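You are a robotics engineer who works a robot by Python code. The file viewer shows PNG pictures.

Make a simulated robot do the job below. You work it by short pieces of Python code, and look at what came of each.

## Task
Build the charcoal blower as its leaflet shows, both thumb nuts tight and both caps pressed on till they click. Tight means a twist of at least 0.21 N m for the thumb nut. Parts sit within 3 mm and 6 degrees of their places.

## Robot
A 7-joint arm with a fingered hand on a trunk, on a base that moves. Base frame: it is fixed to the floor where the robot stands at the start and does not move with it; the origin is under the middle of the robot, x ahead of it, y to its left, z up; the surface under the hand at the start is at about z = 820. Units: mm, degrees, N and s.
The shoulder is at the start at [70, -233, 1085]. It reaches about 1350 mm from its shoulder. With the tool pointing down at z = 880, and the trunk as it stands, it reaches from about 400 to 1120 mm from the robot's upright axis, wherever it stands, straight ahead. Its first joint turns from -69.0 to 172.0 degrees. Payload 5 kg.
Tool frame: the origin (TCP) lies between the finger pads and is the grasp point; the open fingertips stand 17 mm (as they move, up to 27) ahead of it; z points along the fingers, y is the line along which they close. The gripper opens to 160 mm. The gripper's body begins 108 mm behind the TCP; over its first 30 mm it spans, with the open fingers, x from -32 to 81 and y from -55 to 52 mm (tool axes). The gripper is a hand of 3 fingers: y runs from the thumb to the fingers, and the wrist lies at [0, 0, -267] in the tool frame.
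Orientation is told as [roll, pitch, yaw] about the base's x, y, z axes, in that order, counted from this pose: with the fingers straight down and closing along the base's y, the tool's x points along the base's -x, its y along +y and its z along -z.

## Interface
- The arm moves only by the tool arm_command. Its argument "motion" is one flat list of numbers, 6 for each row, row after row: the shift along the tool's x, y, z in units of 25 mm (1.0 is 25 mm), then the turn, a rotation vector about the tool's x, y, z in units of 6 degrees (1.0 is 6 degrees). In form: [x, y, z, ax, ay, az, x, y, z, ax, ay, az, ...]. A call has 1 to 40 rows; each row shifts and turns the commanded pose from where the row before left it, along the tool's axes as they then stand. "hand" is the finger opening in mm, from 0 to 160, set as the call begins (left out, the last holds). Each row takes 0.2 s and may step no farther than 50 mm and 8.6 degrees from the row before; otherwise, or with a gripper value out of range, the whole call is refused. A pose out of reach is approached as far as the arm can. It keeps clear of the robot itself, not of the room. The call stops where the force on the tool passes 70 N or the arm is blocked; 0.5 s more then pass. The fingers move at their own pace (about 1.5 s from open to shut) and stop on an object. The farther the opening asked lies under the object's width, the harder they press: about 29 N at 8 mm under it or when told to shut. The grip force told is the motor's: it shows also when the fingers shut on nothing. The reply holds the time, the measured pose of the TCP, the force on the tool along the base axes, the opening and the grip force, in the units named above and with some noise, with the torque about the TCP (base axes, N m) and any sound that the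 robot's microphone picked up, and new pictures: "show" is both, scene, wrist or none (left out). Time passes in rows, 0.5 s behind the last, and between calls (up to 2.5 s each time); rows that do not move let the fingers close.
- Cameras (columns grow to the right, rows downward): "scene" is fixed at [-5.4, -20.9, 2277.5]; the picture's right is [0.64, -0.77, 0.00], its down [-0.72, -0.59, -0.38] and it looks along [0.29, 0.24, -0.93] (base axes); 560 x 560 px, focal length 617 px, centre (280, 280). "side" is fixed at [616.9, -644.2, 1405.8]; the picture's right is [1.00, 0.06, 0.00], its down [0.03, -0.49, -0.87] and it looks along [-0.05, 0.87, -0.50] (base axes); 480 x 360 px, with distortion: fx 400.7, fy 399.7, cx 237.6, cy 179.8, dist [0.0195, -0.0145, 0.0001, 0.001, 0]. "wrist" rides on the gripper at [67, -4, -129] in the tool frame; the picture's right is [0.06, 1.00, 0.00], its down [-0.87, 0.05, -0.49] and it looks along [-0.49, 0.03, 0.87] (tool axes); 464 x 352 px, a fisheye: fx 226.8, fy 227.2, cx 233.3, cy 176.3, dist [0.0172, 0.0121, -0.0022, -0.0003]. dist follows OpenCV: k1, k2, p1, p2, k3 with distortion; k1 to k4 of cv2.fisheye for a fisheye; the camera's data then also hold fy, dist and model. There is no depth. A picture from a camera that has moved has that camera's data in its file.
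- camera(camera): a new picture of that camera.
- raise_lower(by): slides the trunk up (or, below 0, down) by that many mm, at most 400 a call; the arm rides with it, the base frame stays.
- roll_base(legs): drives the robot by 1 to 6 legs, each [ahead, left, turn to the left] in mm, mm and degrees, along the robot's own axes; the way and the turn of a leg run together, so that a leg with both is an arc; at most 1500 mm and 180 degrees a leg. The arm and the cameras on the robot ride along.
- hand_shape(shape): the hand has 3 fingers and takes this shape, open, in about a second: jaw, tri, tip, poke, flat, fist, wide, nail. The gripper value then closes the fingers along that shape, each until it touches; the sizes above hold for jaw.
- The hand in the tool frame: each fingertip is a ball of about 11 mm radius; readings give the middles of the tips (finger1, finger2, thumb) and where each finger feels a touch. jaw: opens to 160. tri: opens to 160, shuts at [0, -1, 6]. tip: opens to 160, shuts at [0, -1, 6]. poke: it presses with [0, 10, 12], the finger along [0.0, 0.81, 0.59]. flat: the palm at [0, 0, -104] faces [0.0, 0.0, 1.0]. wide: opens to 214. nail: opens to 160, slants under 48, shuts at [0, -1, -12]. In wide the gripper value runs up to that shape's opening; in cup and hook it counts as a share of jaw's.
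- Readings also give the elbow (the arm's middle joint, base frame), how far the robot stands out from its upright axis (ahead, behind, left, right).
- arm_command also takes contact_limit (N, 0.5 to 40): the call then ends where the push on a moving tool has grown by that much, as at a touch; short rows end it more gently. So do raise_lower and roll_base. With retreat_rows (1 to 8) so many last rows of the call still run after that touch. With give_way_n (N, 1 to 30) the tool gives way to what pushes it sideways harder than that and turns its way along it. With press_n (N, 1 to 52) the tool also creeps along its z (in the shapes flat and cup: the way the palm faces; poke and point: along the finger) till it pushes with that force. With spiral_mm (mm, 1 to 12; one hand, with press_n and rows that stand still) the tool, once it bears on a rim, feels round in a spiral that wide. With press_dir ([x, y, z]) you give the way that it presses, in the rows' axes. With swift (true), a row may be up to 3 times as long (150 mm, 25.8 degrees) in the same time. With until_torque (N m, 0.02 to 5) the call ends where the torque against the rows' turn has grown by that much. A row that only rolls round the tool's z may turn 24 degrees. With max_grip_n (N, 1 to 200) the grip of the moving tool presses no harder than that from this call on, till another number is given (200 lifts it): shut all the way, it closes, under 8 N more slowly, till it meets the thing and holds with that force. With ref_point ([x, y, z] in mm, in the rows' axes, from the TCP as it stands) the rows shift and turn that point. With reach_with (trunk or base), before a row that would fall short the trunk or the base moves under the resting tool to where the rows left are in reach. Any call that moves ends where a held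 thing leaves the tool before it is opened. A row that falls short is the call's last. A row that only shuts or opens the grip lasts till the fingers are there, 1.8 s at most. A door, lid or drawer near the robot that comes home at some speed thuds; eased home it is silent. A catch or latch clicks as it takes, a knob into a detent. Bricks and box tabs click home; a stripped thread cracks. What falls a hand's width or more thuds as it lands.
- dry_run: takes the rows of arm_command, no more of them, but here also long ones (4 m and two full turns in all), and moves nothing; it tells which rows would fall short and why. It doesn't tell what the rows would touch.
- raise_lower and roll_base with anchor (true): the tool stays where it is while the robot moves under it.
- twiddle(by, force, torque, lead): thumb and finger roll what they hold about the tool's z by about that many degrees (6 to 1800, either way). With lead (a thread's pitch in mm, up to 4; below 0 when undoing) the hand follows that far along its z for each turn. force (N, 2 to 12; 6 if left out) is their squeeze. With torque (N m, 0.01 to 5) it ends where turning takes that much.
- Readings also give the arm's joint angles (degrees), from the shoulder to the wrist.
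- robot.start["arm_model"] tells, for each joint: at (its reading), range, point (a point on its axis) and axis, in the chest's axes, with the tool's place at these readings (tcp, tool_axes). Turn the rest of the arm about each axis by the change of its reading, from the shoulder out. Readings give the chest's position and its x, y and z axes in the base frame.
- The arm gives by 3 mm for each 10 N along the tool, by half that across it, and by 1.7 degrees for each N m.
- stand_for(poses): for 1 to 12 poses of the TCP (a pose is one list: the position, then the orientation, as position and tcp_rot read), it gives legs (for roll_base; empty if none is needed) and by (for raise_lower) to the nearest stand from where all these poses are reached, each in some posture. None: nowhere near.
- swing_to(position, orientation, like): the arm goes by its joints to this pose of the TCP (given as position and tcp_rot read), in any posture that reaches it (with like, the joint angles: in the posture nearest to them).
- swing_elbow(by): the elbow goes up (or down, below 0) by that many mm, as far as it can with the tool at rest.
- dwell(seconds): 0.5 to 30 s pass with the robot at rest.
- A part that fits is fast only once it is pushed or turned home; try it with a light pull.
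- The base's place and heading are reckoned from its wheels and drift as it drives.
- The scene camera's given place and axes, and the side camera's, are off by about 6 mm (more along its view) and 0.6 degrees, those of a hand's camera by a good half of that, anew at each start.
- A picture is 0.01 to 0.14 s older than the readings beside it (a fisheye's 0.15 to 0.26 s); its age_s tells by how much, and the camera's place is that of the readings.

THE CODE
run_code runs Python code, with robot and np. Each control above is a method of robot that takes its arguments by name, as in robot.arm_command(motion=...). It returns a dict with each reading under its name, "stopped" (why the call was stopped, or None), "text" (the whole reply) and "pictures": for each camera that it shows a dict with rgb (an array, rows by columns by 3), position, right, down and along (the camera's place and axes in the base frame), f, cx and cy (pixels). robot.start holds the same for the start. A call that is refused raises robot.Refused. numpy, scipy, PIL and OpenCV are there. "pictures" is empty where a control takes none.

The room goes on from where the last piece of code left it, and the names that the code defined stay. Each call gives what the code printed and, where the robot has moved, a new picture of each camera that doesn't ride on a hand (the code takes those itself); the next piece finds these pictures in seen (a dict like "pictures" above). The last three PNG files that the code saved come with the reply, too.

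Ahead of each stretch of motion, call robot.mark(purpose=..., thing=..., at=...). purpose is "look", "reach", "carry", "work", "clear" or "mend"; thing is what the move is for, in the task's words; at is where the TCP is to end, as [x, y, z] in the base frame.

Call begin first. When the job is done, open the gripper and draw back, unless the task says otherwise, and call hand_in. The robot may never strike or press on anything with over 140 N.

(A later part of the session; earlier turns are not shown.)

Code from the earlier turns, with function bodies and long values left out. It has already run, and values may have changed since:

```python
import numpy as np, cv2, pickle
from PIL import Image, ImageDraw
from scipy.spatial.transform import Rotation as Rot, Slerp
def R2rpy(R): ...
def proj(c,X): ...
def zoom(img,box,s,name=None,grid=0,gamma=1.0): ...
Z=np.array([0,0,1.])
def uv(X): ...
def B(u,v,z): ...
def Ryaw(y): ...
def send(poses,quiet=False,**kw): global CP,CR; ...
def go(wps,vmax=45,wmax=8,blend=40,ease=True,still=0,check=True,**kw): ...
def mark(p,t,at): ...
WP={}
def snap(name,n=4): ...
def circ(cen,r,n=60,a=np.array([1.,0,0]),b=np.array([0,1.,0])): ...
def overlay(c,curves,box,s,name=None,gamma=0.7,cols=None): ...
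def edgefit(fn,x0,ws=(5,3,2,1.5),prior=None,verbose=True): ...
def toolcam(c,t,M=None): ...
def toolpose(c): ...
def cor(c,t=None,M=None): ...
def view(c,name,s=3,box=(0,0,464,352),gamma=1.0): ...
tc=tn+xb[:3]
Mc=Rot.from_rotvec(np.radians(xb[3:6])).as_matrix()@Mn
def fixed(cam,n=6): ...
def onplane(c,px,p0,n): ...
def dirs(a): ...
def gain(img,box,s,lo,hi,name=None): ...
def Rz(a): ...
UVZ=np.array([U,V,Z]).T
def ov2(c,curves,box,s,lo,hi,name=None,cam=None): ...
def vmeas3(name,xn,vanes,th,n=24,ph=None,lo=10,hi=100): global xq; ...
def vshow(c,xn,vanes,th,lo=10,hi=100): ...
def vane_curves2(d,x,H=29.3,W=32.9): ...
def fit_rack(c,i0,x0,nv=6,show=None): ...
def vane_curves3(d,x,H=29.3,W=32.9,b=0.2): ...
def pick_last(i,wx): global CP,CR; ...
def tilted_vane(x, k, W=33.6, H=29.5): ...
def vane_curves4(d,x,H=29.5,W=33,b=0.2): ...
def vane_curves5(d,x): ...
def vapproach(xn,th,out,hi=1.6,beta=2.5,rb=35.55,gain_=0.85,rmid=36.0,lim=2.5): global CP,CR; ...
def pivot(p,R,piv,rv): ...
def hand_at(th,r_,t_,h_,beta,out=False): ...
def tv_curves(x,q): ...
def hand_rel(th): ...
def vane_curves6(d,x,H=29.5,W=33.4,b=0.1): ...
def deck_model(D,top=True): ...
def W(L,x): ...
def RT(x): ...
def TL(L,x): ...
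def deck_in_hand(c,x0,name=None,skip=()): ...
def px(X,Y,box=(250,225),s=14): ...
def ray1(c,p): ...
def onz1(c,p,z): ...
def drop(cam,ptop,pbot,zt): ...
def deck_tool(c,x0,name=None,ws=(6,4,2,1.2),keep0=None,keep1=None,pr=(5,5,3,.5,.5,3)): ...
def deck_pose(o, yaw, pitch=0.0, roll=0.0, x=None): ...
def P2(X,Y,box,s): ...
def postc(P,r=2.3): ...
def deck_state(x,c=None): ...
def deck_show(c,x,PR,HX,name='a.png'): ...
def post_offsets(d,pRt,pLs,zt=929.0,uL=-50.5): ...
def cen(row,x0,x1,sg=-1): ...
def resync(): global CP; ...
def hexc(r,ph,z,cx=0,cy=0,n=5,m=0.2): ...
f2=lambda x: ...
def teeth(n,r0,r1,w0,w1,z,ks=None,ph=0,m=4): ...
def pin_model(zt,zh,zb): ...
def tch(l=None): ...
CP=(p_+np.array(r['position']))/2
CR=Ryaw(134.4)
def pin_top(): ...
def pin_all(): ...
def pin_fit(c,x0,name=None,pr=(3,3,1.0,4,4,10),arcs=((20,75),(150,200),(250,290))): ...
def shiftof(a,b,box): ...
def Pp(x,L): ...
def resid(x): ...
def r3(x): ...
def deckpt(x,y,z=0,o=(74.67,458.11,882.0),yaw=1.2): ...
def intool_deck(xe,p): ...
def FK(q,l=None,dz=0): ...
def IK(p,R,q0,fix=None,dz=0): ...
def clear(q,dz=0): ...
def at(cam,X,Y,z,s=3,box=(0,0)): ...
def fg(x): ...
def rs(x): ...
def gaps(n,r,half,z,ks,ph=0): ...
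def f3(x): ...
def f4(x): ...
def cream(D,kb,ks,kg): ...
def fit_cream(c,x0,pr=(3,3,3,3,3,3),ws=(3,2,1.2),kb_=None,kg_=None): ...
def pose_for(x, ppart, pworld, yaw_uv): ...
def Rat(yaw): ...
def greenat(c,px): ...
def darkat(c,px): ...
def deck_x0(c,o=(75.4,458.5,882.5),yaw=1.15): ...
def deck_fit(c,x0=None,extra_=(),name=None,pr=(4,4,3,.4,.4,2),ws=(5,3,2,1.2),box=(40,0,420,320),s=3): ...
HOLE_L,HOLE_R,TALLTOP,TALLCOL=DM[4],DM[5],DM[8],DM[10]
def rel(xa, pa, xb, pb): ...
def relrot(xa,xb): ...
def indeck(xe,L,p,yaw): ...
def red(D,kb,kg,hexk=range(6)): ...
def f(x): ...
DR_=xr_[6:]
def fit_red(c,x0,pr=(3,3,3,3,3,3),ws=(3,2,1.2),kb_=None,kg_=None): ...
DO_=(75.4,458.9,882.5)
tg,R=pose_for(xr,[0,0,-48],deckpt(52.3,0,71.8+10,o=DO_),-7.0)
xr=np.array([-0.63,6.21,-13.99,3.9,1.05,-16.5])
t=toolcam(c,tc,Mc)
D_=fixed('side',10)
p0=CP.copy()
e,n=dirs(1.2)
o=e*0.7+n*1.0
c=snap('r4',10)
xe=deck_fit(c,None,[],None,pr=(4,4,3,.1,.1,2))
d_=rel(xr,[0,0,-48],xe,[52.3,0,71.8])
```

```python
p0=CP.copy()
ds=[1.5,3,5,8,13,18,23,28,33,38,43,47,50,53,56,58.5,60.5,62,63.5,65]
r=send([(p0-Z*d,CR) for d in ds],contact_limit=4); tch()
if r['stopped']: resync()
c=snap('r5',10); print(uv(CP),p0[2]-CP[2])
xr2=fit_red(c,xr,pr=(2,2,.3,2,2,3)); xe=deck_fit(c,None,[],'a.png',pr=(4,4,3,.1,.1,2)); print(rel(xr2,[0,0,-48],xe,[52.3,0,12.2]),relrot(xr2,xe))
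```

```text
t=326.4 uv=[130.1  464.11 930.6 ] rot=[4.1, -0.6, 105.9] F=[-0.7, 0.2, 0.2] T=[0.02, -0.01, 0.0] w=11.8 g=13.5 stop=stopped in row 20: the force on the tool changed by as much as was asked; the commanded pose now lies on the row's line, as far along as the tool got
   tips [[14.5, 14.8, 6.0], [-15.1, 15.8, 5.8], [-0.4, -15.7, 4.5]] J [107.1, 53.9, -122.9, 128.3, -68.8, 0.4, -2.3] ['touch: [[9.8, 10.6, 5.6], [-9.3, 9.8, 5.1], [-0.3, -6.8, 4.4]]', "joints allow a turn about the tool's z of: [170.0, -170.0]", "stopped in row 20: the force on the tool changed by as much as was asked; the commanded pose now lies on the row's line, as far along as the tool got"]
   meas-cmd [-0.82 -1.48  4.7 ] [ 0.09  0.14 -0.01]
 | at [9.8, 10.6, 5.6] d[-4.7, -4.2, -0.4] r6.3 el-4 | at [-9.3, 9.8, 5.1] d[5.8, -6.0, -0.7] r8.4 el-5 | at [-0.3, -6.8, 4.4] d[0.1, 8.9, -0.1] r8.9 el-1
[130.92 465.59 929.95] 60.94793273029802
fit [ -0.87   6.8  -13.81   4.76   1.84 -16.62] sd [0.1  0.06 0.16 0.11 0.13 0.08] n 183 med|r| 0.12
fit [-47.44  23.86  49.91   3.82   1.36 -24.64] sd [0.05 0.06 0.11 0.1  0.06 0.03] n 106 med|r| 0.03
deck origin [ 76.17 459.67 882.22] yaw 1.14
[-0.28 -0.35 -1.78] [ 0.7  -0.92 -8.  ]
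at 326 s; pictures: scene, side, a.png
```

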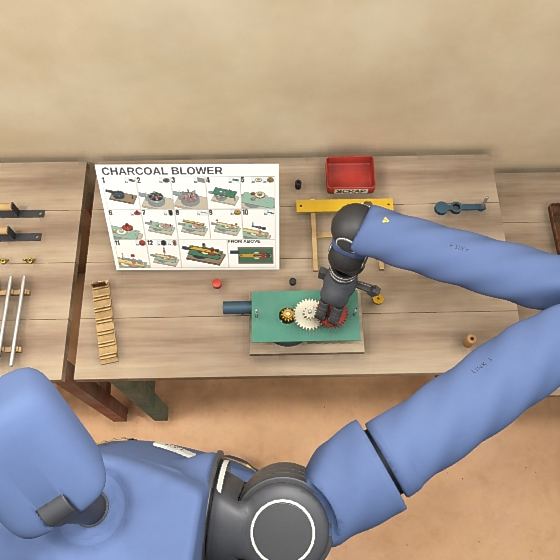

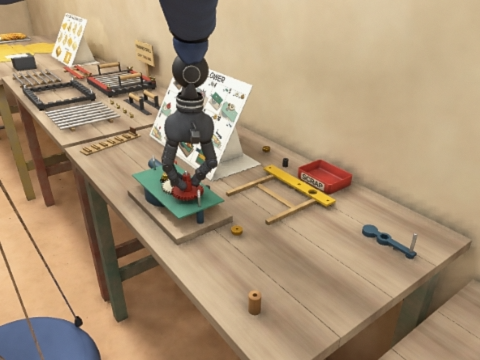

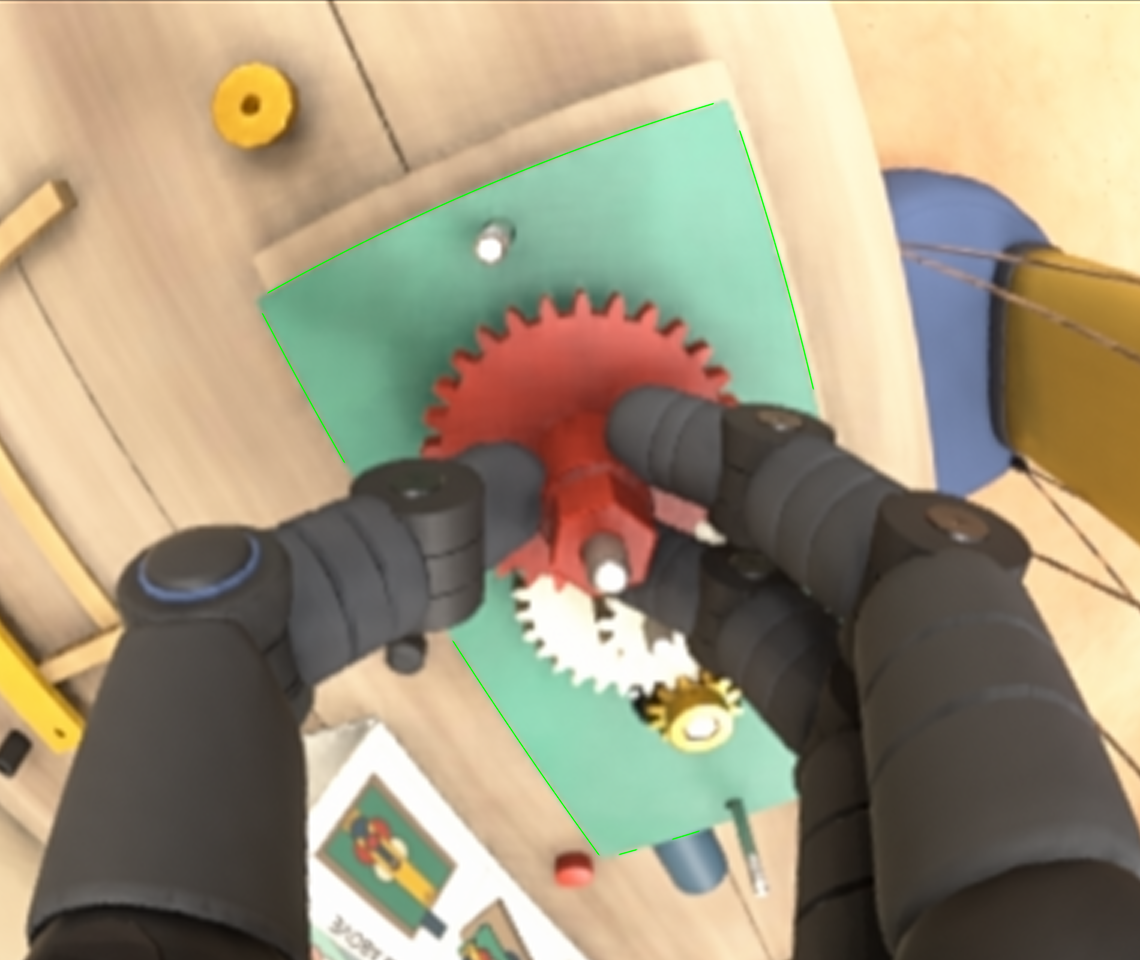

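```python
mark('clear','red gear',CP+Z*62)
p0=CP.copy(); R1=Ryaw(124); Rs=Slerp([0,1],Rot.from_matrix([CR,R1]))
r=send([(p0+Z*d,Rs(f).as_matrix()) for d,f in ((0,0),(0,0),(1,0),(8,0),(26,.2),(47,.55),(60,.85),(64,1),(64,1),(64,1))],hand=36)
c=snap('r6',10); 
xe=deck_fit(c,None,[],None,pr=(4,4,3,.1,.1,2))
t=toolcam(c,tc,Mc)
Lr=red(DR_,list(range(-7,9)),list(range(-7,8)))
xc=edgefit(lambda x:[(t,l) for l in indeck(xe,Lr,x[:3],x[3])],[52.3,0,61,-8],ws=(2,1.2),prior=[.2,1,2,2])
overlay(t,indeck(xe,Lr,xc[:3],xc[3]),(160,70,310,250),7,'a.png',1.0);
D_=fixed('side',10); Image.fromarray(zoom(D_['rgb'],(145,155,220,220),16,gamma=0.9)).save('c.png')
```

```text
t=329.8 uv=[129.99 463.81 993.8 ] rot=[0.0, -0.4, 124.0] F=[-0.3, -0.2, -0.5] T=[-0.01, 0.0, 0.01] w=37.1 g=0.1 stop=None
   tips [[14.8, 27.9, 6.0], [-14.8, 27.9, 5.9], [-0.5, -29.8, 4.9]] J [113.4, 54.6, -121.3, 132.8, -72.3, 1.7, -16.5] ['mean force: [0.29, 0.09, 0.09]', "joints allow a turn about the tool's z of: [190.0, -150.0]"]
   meas-cmd [-0.93 -1.78 -0.15] [ 0.33  0.22 -0.  ]
fit [-53.16  11.11 110.88  -0.     0.05  -6.5 ] sd [0.06 0.06 0.14 0.09 0.06 0.03] n 130 med|r| 0.10
deck origin [ 76.95 459.57 883.08] yaw 1.07
fit [52.76  0.35 64.72 -7.93] sd [0.1  0.06 0.36 0.08] n 195 med|r| 0.21
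at 330 s; pictures: scene, side, a.png, c.png
```

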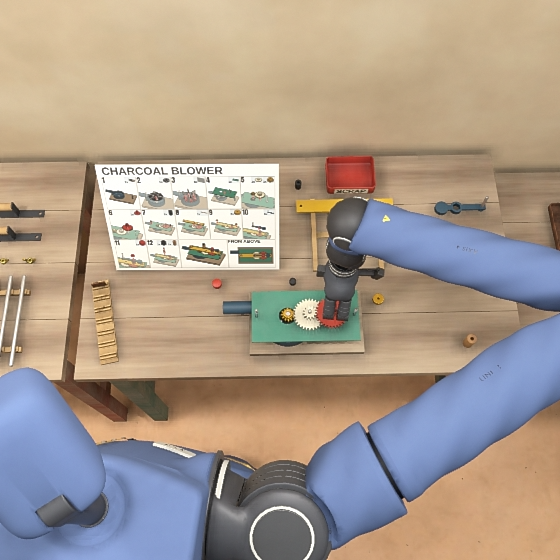

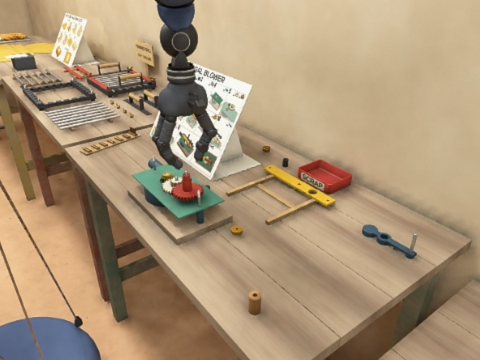

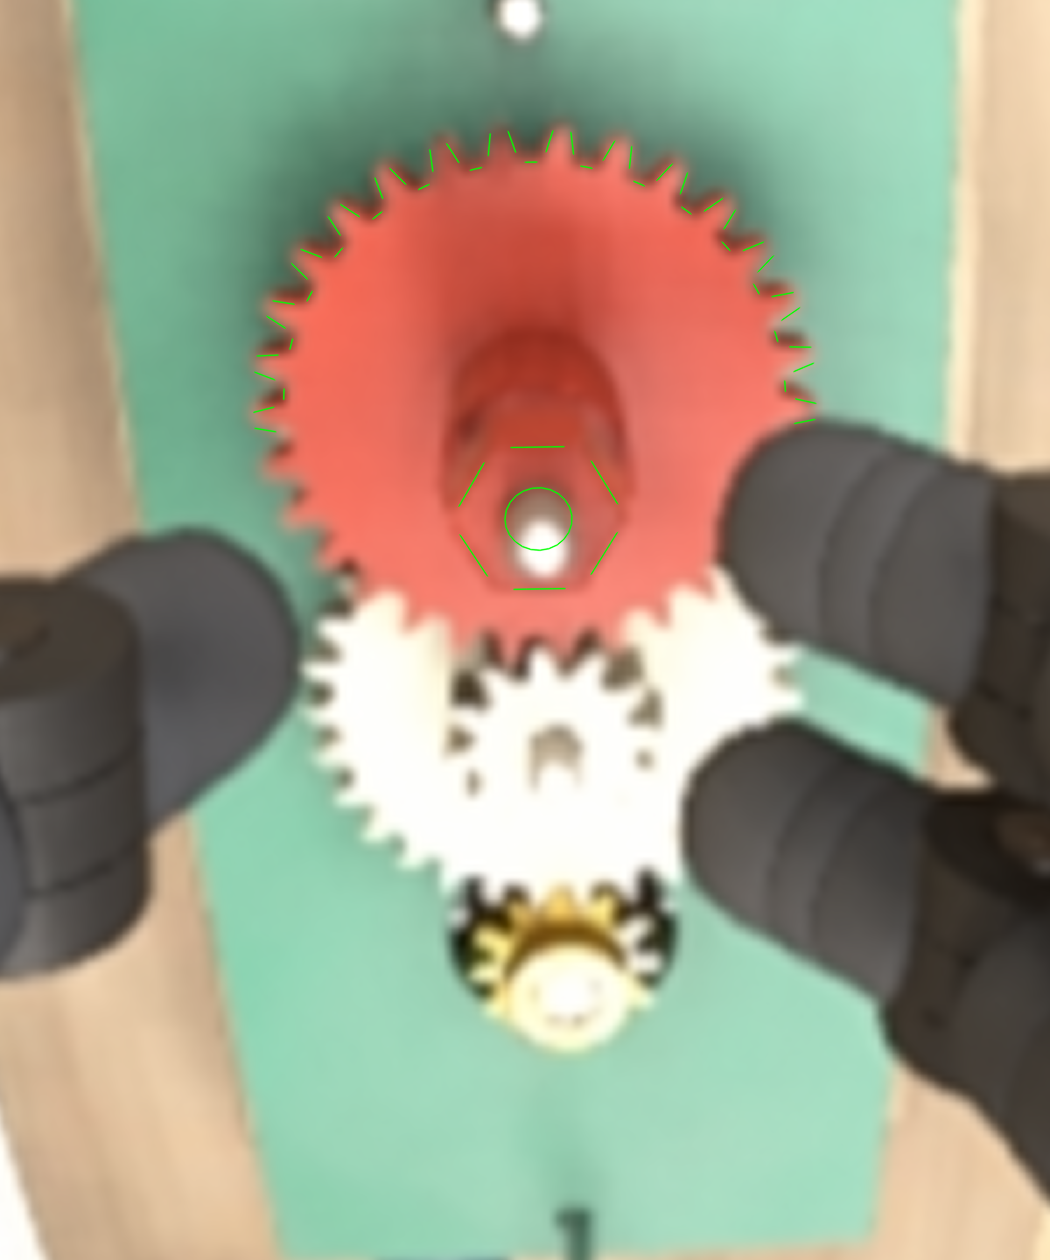

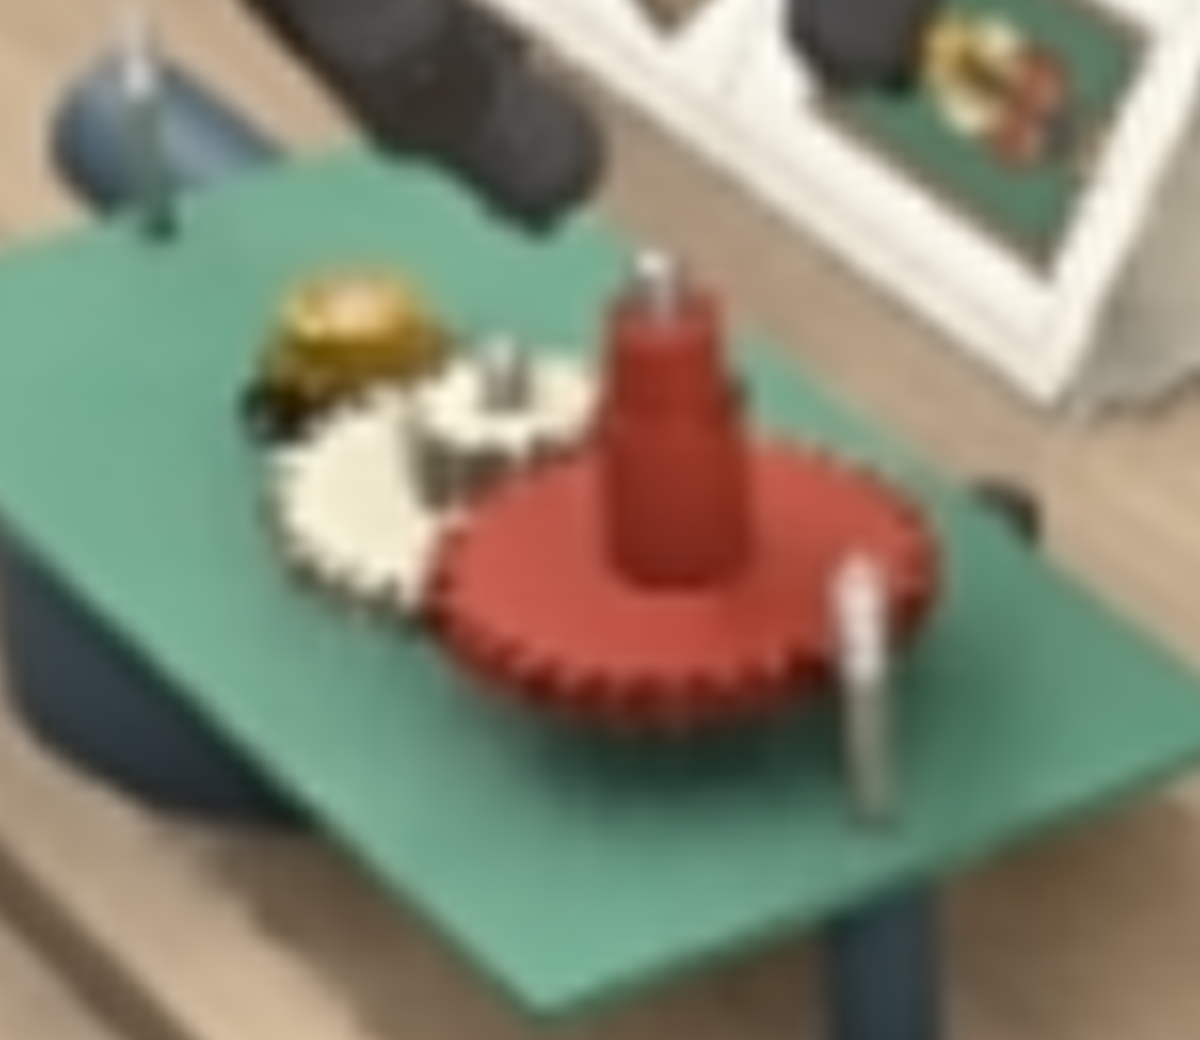

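```python
REDPH=-8.0
R=Ryaw(130); tg=B(50,856,882)
mark('reach','spacer',B(50,856,845))
r=go([(B(105,720,965),Ryaw(128)),(B(58,850,915),R),(tg,R)],vmax=45,blend=45,still=3,hand=28,max_grip_n=6)
c=snap('s1',10); view(c,'a.png',3); print(uv(toolpose(c)[0]))
gain(c['rgb'],(205,115,265,175),16,0,160,'b.png');
```

```text
t=332.9 uv=[ 48.7  855.38 881.5 ] rot=[0.1, -0.1, 129.8] F=[0.7, -0.4, 0.3] T=[0.0, -0.04, 0.01] w=29.2 g=0.0 stop=None
   tips [[14.9, 24.1, 5.8], [-14.6, 23.7, 5.8], [0.5, -26.7, 4.1]] J [97.4, 20.7, -121.8, 71.1, -64.3, 15.4, -45.1] ['mean force: [0.5, 0.09, 0.07]', "joints allow a turn about the tool's z of: [220.0, -140.0]"]
   meas-cmd [-1.3  -0.62 -0.5 ] [ 0.01  0.14 -0.2 ]
[ 49.9  858.16 881.42]
at 333 s; pictures: scene, side, a.png, b.png
```

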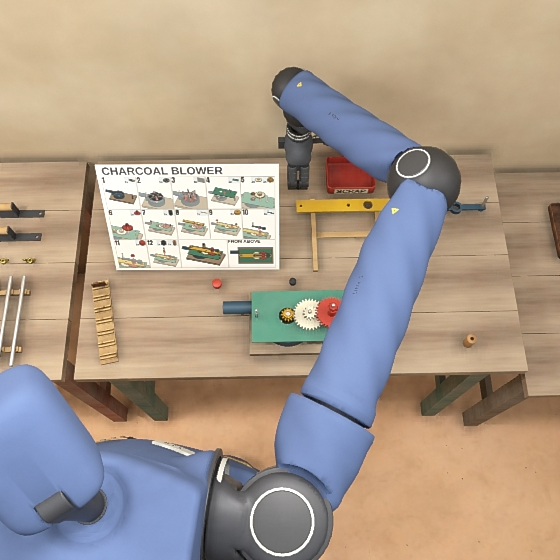

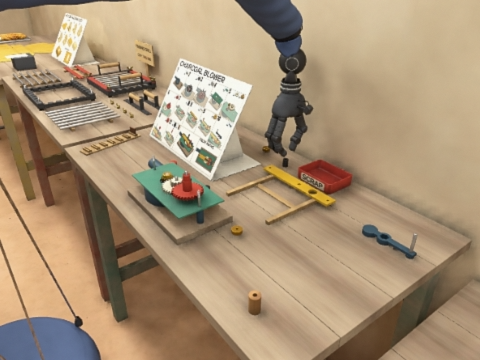

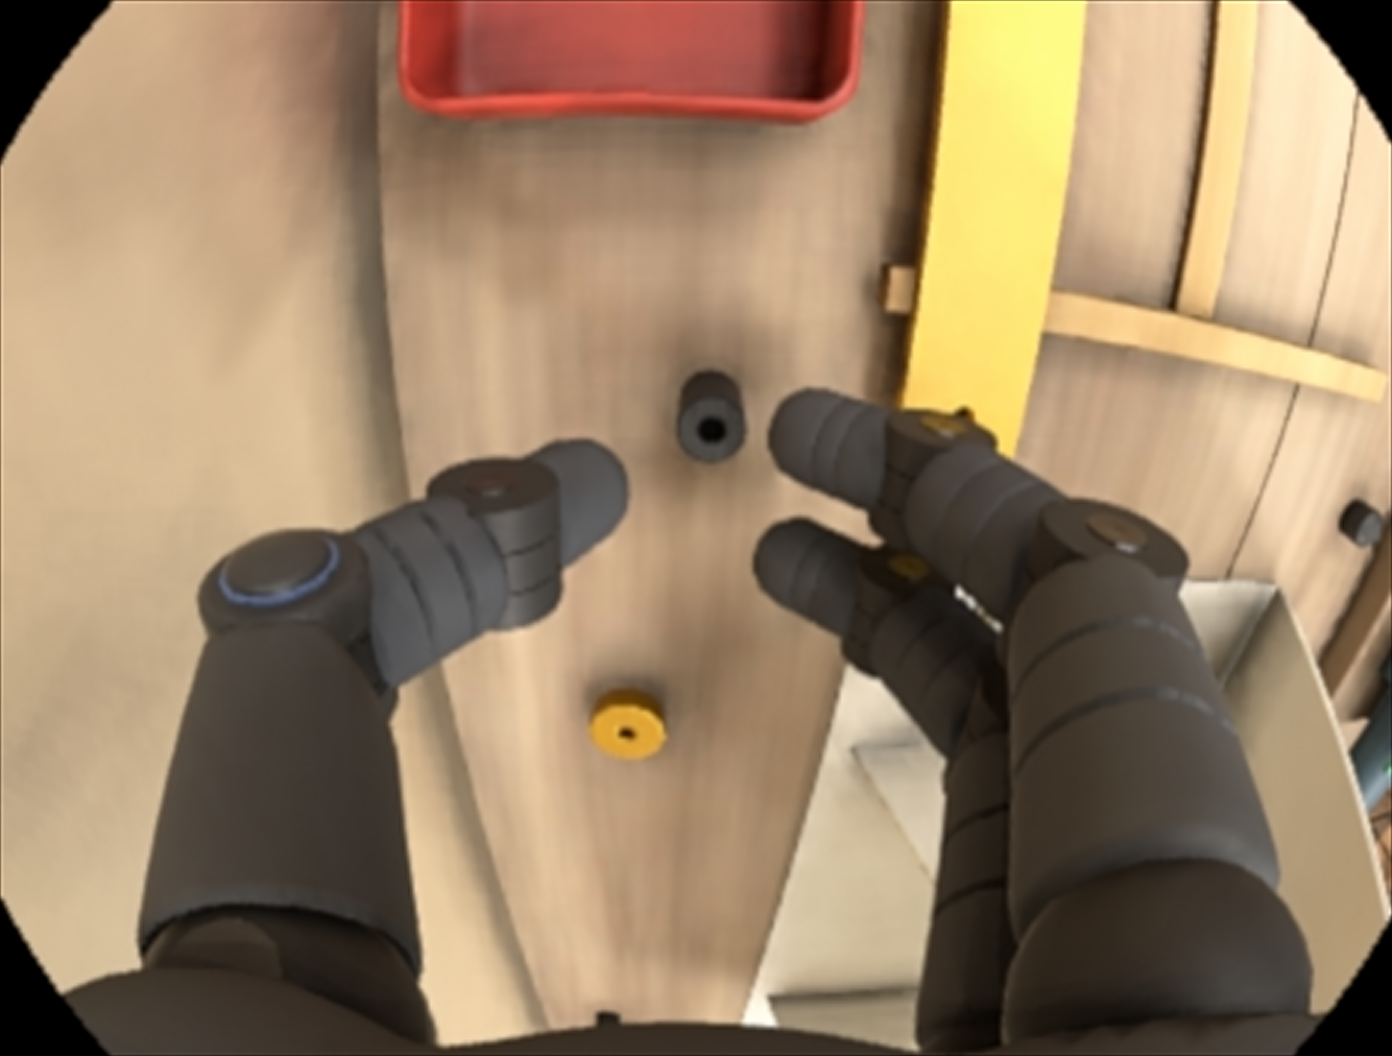

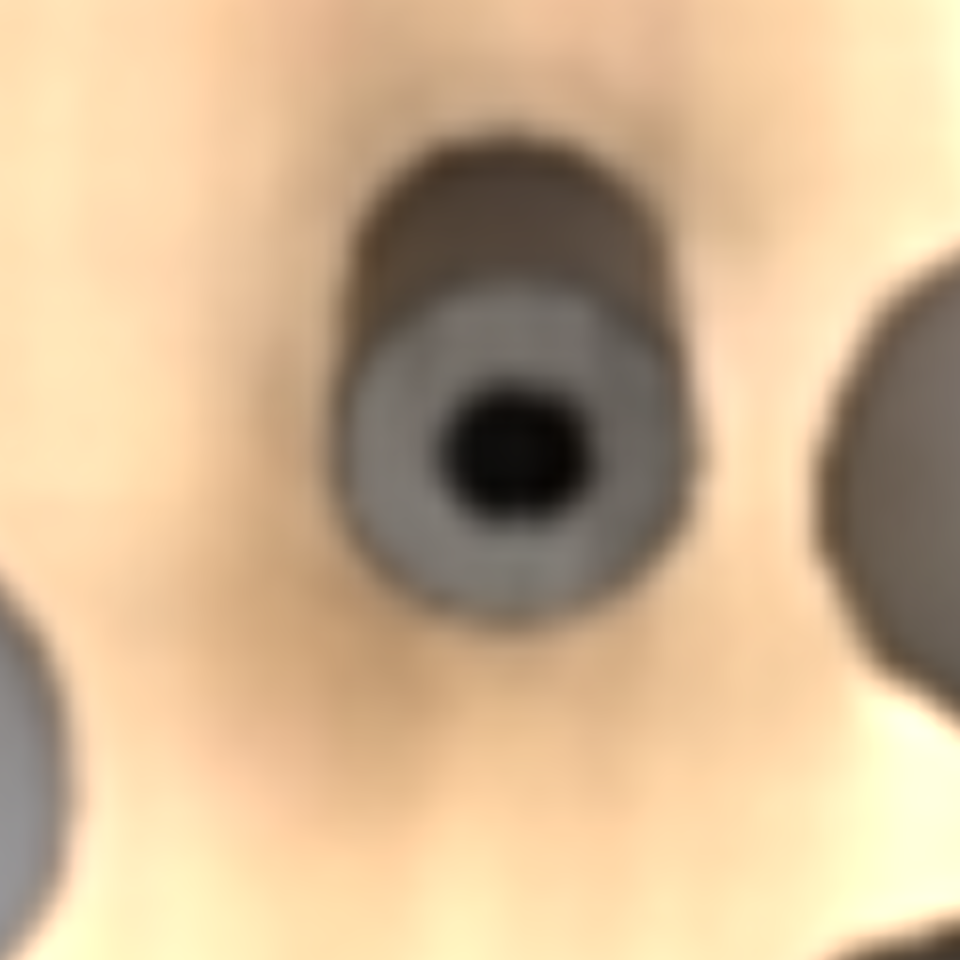

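```python
def arcx(r,z,a0,a1,n=14,cx=0,cy=0):
    a=np.radians(np.linspace(a0,a1,n)); return np.c_[cx+r*np.cos(a),cy+r*np.sin(a),np.full(n,float(z))]
def spacer(D,top=(0,360),bot=(-75,75)): return [arcx(D[0],0,*top,28),arcx(D[1],0,0,360,18),arcx(D[0],-D[2],*bot,12)]
t=toolcam(c,tc,Mc); bx=(205,115,265,175)
zt=881.5-821.3
p_=onplane(t,P2(517,455,bx,16),np.array([0,0,zt-24]),np.array([0,0,1.])); print(p_)
def f(x): return [(t,l) for l in TL(spacer(x[2:]),np.r_[x[0],x[1],zt-x[4],0,0,0])]
xs=edgefit(f,[p_[0],p_[1],8,3.5,24],ws=(3,2,1.2),prior=[3,3,1,1,4]); DS=xs[2:]
print(uv(CP+CR@np.r_[xs[:2],zt-xs[4]]))
overlay(t,[l for _,l in f(xs)],bx,14,'a.png',.6);
cam=cor(c); print('nut2',at(cam,627,733,831))
```

```text
[ 3.54  4.69 36.2 ]
fit [ 3.36  4.55  8.6   3.07 24.07] sd [0.15 0.05 0.07 0.07 0.46] n 62 med|r| 0.11
[ 53.4  851.48 845.87]
nut2 [-68.23 874.27 831.  ]
at 333 s; pictures: a.png
```

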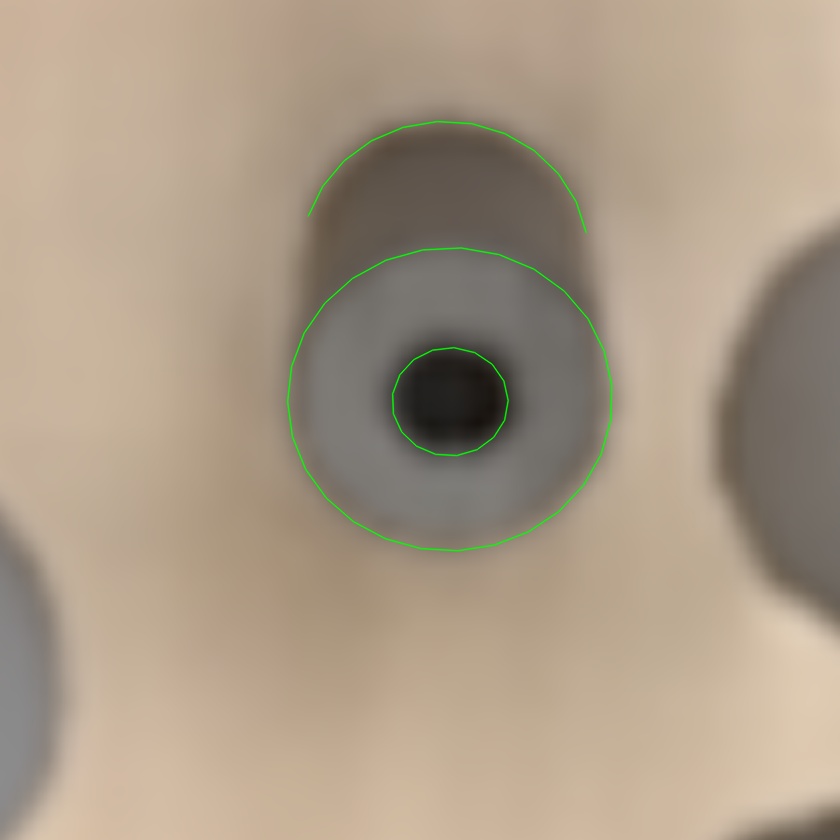

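```python
top=CP+CR@np.r_[xs[:2],zt-xs[4]]
R=Ryaw(130); R=Rot.from_rotvec(np.radians(-3)*R[:,0]).as_matrix()@R
tg=top-Z*7-R@np.array([0,3.2,5.3]); print(uv(tg))
mark('reach','spacer',tg)
r=go([(tg+Z*22,R),(tg,R)],vmax=14,wmax=3,blend=6,still=1,hand=22)
r=send([(CP,CR)]*2,hand=0,max_grip_n=8); tch()
mark('carry','spacer',B(182.4,461,922))
p0=CP.copy(); r=send([(p0+Z*d,CR) for d in (2,7,15,23,26,26,26)]); tch()
c=snap('s2',10); gain(c['rgb'],(195,125,275,205),13,0,160,'a.png');
```

```text
[ 53.37 854.95 844.  ]
t=334.3 uv=[ 52.62 855.26 842.8 ] rot=[3.1, -0.1, 129.9] F=[0.4, -0.2, -0.1] T=[0.01, 0.03, 0.0] w=20.8 g=0.1 stop=None
   tips [[15.1, 21.9, 7.8], [-15.5, 20.6, 7.2], [0.1, -22.9, 4.0]] J [94.4, 18.7, -122.8, 66.1, -64.6, 17.8, -47.6] ["joints allow a turn about the tool's z of: [230.0, -140.0]"]
   meas-cmd [-0.75  0.31 -1.2 ] [ 0.01  0.14 -0.1 ]
t=336.0 uv=[ 52.68 855.34 842.9 ] rot=[3.0, -0.2, 129.8] F=[0.0, 0.2, 0.6] T=[0.02, -0.04, -0.01] w=2.3 g=6.8 stop=None
   tips [[14.8, 8.7, 5.4], [-15.0, 7.3, 4.7], [0.3, -9.9, 3.9]] J [94.4, 18.7, -122.8, 66.1, -64.6, 17.8, -47.6] ['mean force: [0.05, -0.05, 0.34]', 'touch: [[8.4, 10.7, 2.4], [-9.0, 11.5, 2.6], [-0.4, 0.2, 4.1]]', "joints allow a turn about the tool's z of: [230.0, -140.0]"]
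   meas-cmd [-0.68  0.39 -1.1 ] [ 0.15  0.13 -0.2 ]
 | at [8.4, 10.7, 2.4] d[-6.4, 2.0, -3.0] r7.3 el-24 | at [-9.0, 11.5, 2.6] d[6.0, 4.2, -2.1] r7.6 el-16 | at [-0.4, 0.2, 4.1] d[-0.7, 10.1, 0.2] r10.1 el1
t=337.5 uv=[ 54.02 853.98 869.3 ] rot=[3.0, -0.2, 129.8] F=[0.9, 0.0, 1.0] T=[0.09, 0.01, 0.01] w=2.2 g=8.4 stop=None
   tips [[14.7, 7.2, 4.9], [-15.0, 7.3, 4.7], [0.3, -9.9, 3.9]] J [96.0, 19.2, -122.2, 67.2, -66.0, 18.4, -47.5] ['mean force: [0.22, -0.1, -0.41]', 'touch: [[7.5, 11.4, 2.5], [-9.1, 11.6, 2.7], [-1.0, -0.3, 3.7]]', "joints allow a turn about the tool's z of: [230.0, -140.0]"]
   meas-cmd [ 0.66 -0.97 -0.7 ] [ 0.15  0.13 -0.2 ]
 | at [7.5, 11.4, 2.5] d[-7.2, 4.2, -2.4] r8.7 el-16 | at [-9.1, 11.6, 2.7] d[5.9, 4.3, -2.0] r7.6 el-15 | at [-1.0, -0.3, 3.7] d[-1.3, 9.6, -0.2] r9.7 el-1
at 338 s; pictures: scene, side, a.png
```

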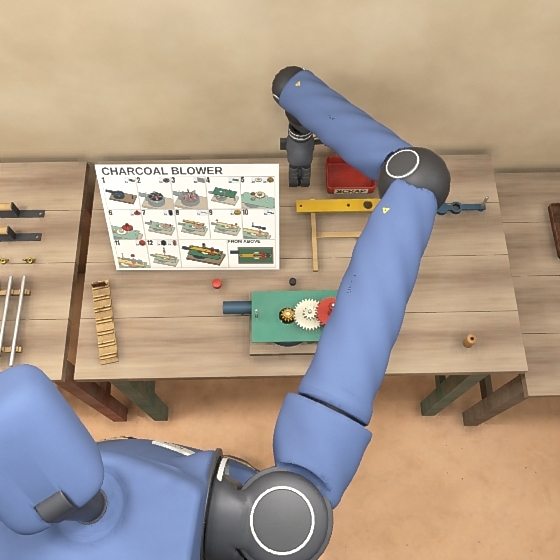

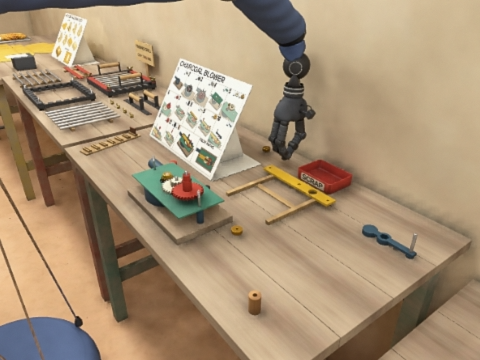

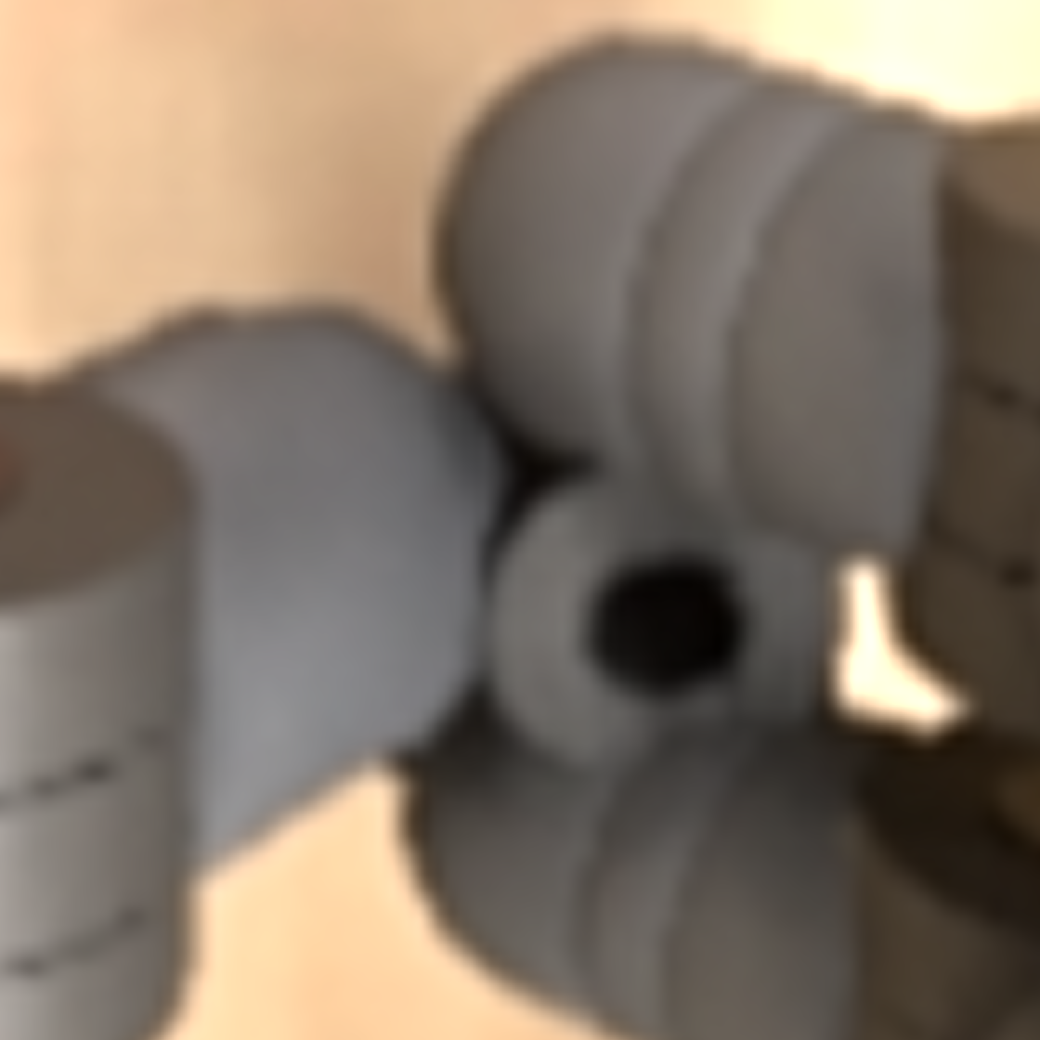

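```python
t=toolcam(c,tc,Mc); bx=(195,125,275,205)
p_=onplane(t,P2(665,627,bx,13),np.array([0,0,-2.9]),np.array([0,0,1.])); print(p_)
def sp_top(): return [arcx(DS[0],0,50,135,12),arcx(DS[0],0,250,300,6),arcx(DS[1],0,0,360,18)]
xs1=edgefit(lambda x:[(t,l) for l in TL(sp_top(),x)],np.r_[p_,3,0,0],ws=(2,1.2),prior=[2,2,.5,10,3,.01])
overlay(t,TL(spacer(DS,bot=(0,360)),xs1),bx,12,'a.png',.5)
xs1=np.r_[xs1[:3],3,0,0]
POSTR=np.array([106.9,-0.3,45.5]); POSTL=np.array([-126.1,0,45.5])
tg,R=pose_for(xs1,[0,0,-24],deckpt(*(POSTR+[0,0,9]),o=(76,459.5,882.5)),0.6); print(uv(tg),R2rpy(R))
r=go([(B(75,835,925),R),(B(150,620,985),R),(tg+Z*25,R),(tg,R)],vmax=42,blend=40,still=3); tch()
c=snap('s3',10); view(c,'b.png',3)
D_=fixed('side',16); p=proj(D_,deckpt(*POSTR)[None])[0]; print(p)
bd=(int(p[0])-20,int(p[1])-28,int(p[0])+20,int(p[1])+20); Image.fromarray(zoom(D_['rgb'],bd,22,gamma=0.6)).save('c.png')
```

```text
[-0.14  9.7  -2.9 ]
fit [-0.09  9.56 -3.12  0.16 -1.37 -0.  ] sd [0.28 0.08 0.5  2.62 2.18 0.01] n 41 med|r| 0.14
[182.88 470.83 957.39] [  3.    -0.   130.03]
t=340.8 uv=[181.86 469.58 956.  ] rot=[3.0, -0.2, 129.8] F=[-1.3, -0.2, -1.2] T=[-0.02, -0.01, -0.01] w=0.5 g=8.0 stop=None
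   tips [[14.7, 7.2, 4.9], [-15.0, 7.3, 4.7], [-0.3, -8.6, 3.3]] J [111.4, 57.6, -124.6, 127.2, -72.0, 1.8, -31.1] ['mean force: [0.32, 0.0, -0.03]', 'touch: [[8.3, 11.5, 1.9], [-8.9, 11.2, 2.6], [-0.1, 0.2, 3.2]]', "joints allow a turn about the tool's z of: [200.0, -140.0]"]
   meas-cmd [-1.02 -1.25 -1.39] [ 0.15  0.13 -0.23]
 | at [8.3, 11.5, 1.9] d[-6.4, 4.3, -3.0] r8.3 el-21 | at [-8.9, 11.2, 2.6] d[6.1, 3.9, -2.1] r7.5 el-16 | at [-0.1, 0.2, 3.2] d[0.2, 8.8, -0.1] r8.8 el-1
[197.78 189.38]
at 341 s; pictures: scene, side, a.png, b.png, c.png
```

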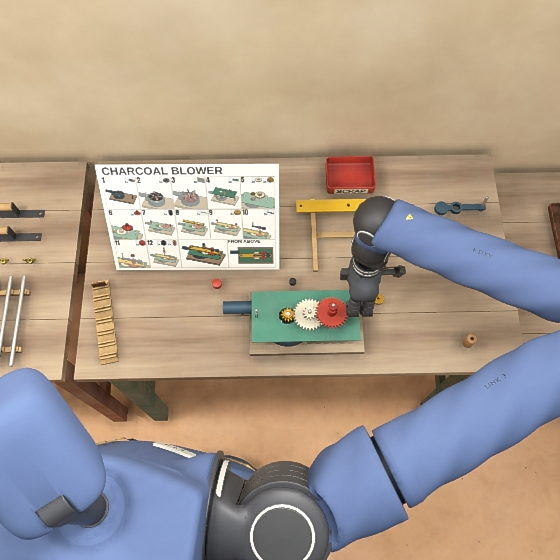

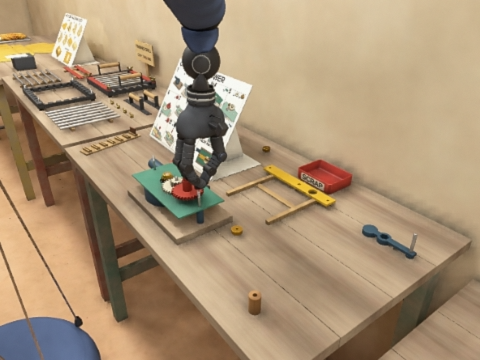

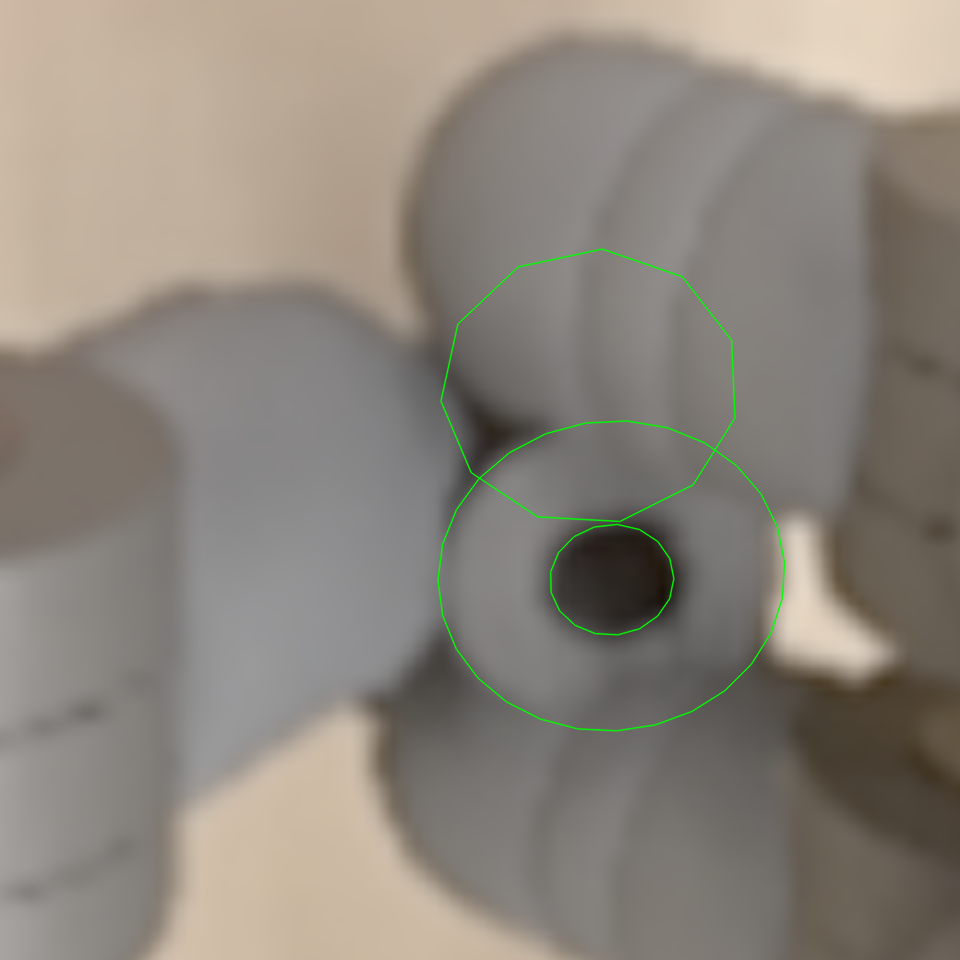

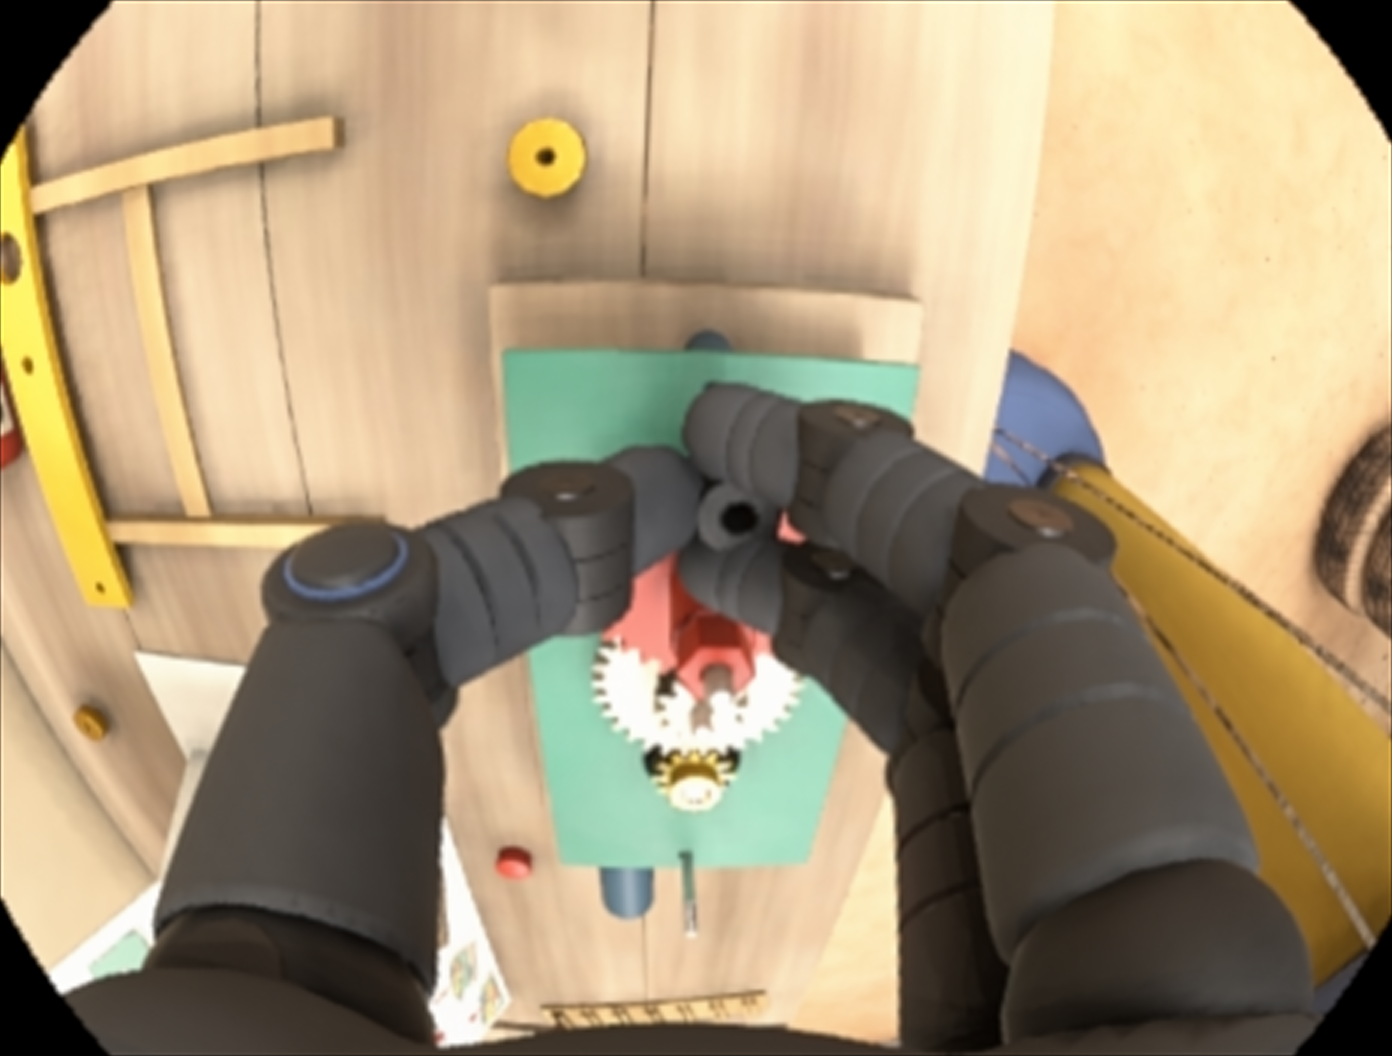

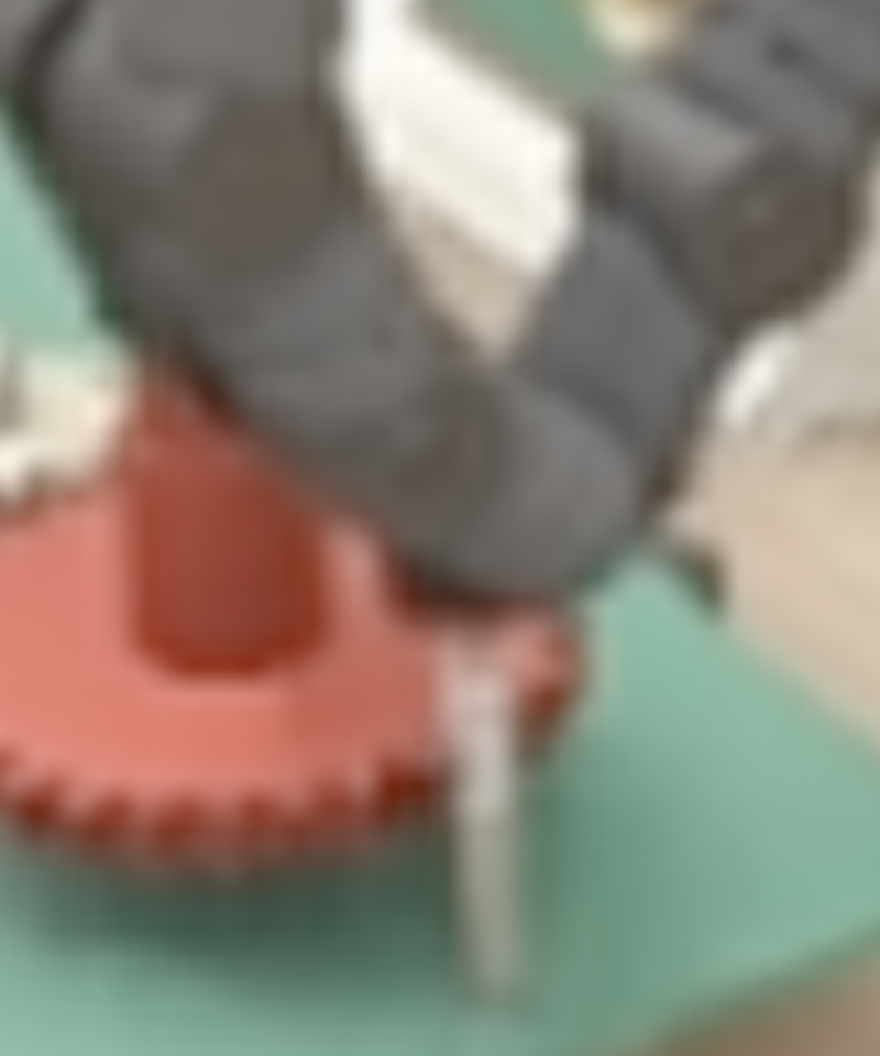

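```python
t=toolcam(c,tc,Mc)
print(shiftof(WP['s2'],c,(236,165,254,180)))
xs2=edgefit(lambda x:[(t,l) for l in TL([arcx(8.3,0,50,135,12),arcx(DS[1],0,0,360,18)],x)],xs1,ws=(2,1.2),prior=[2,2,.3,10,.3,.01])
xe=deck_fit(c,None,[],None,pr=(4,4,3,.1,.1,2))
xs2[3:]=[3,0,0]
print(rel(xs2,[0,0,-24],xe,POSTR))
def tool2deck(xe,X): return (np.array(X)-xe[:3])@RT(xe)
def deckW(P,o=(75.4,458.5,882.0),yaw=1.2): return np.array(P)@(UVZ@Rz(yaw)).T+B(*o)
Ls=[deckW(tool2deck(xe,l)) for l in TL([arcx(8.5,-24,0,360,24),arcx(8.5,0,0,360,24),arcx(8.5,-18,0,360,24)],xs2)]
Lp=[deckW(l) for l in [arcx(2.3,45.5,0,360,12,*POSTR[:2]),arcx(3,30,0,360,12,*POSTR[:2]),arcx(3,0,0,360,12,*POSTR[:2]),arcx(11.5,20.3,0,360,24,52.3,0),arcx(40,20.3,0,360,60,52.3,0)]]
a=overlay(D_,Ls+Lp,bd,20,None,0.45); b=gain(D_['rgb'],bd,20,10,110)
Image.fromarray(np.hstack([a,b])).save('a.png'); gain(c['rgb'],(195,125,275,205),13,0,160,'b.png');
```

```text
[ 0.07 -0.13]
fit [ 0.22  9.8  -3.22  3.69 -0.08 -0.  ] sd [0.19 0.08 0.32 2.53 0.32 0.01] n 36 med|r| 0.19
fit [-105.55    7.14   74.43    3.01   -0.03   -0.72] sd [0.13 0.08 0.24 0.1  0.09 0.05] n 99 med|r| 0.10
deck origin [ 77.45 458.7  883.43] yaw 1.32
[ 1.16 -0.39 -8.28]
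at 341 s; pictures: a.png, b.png
```

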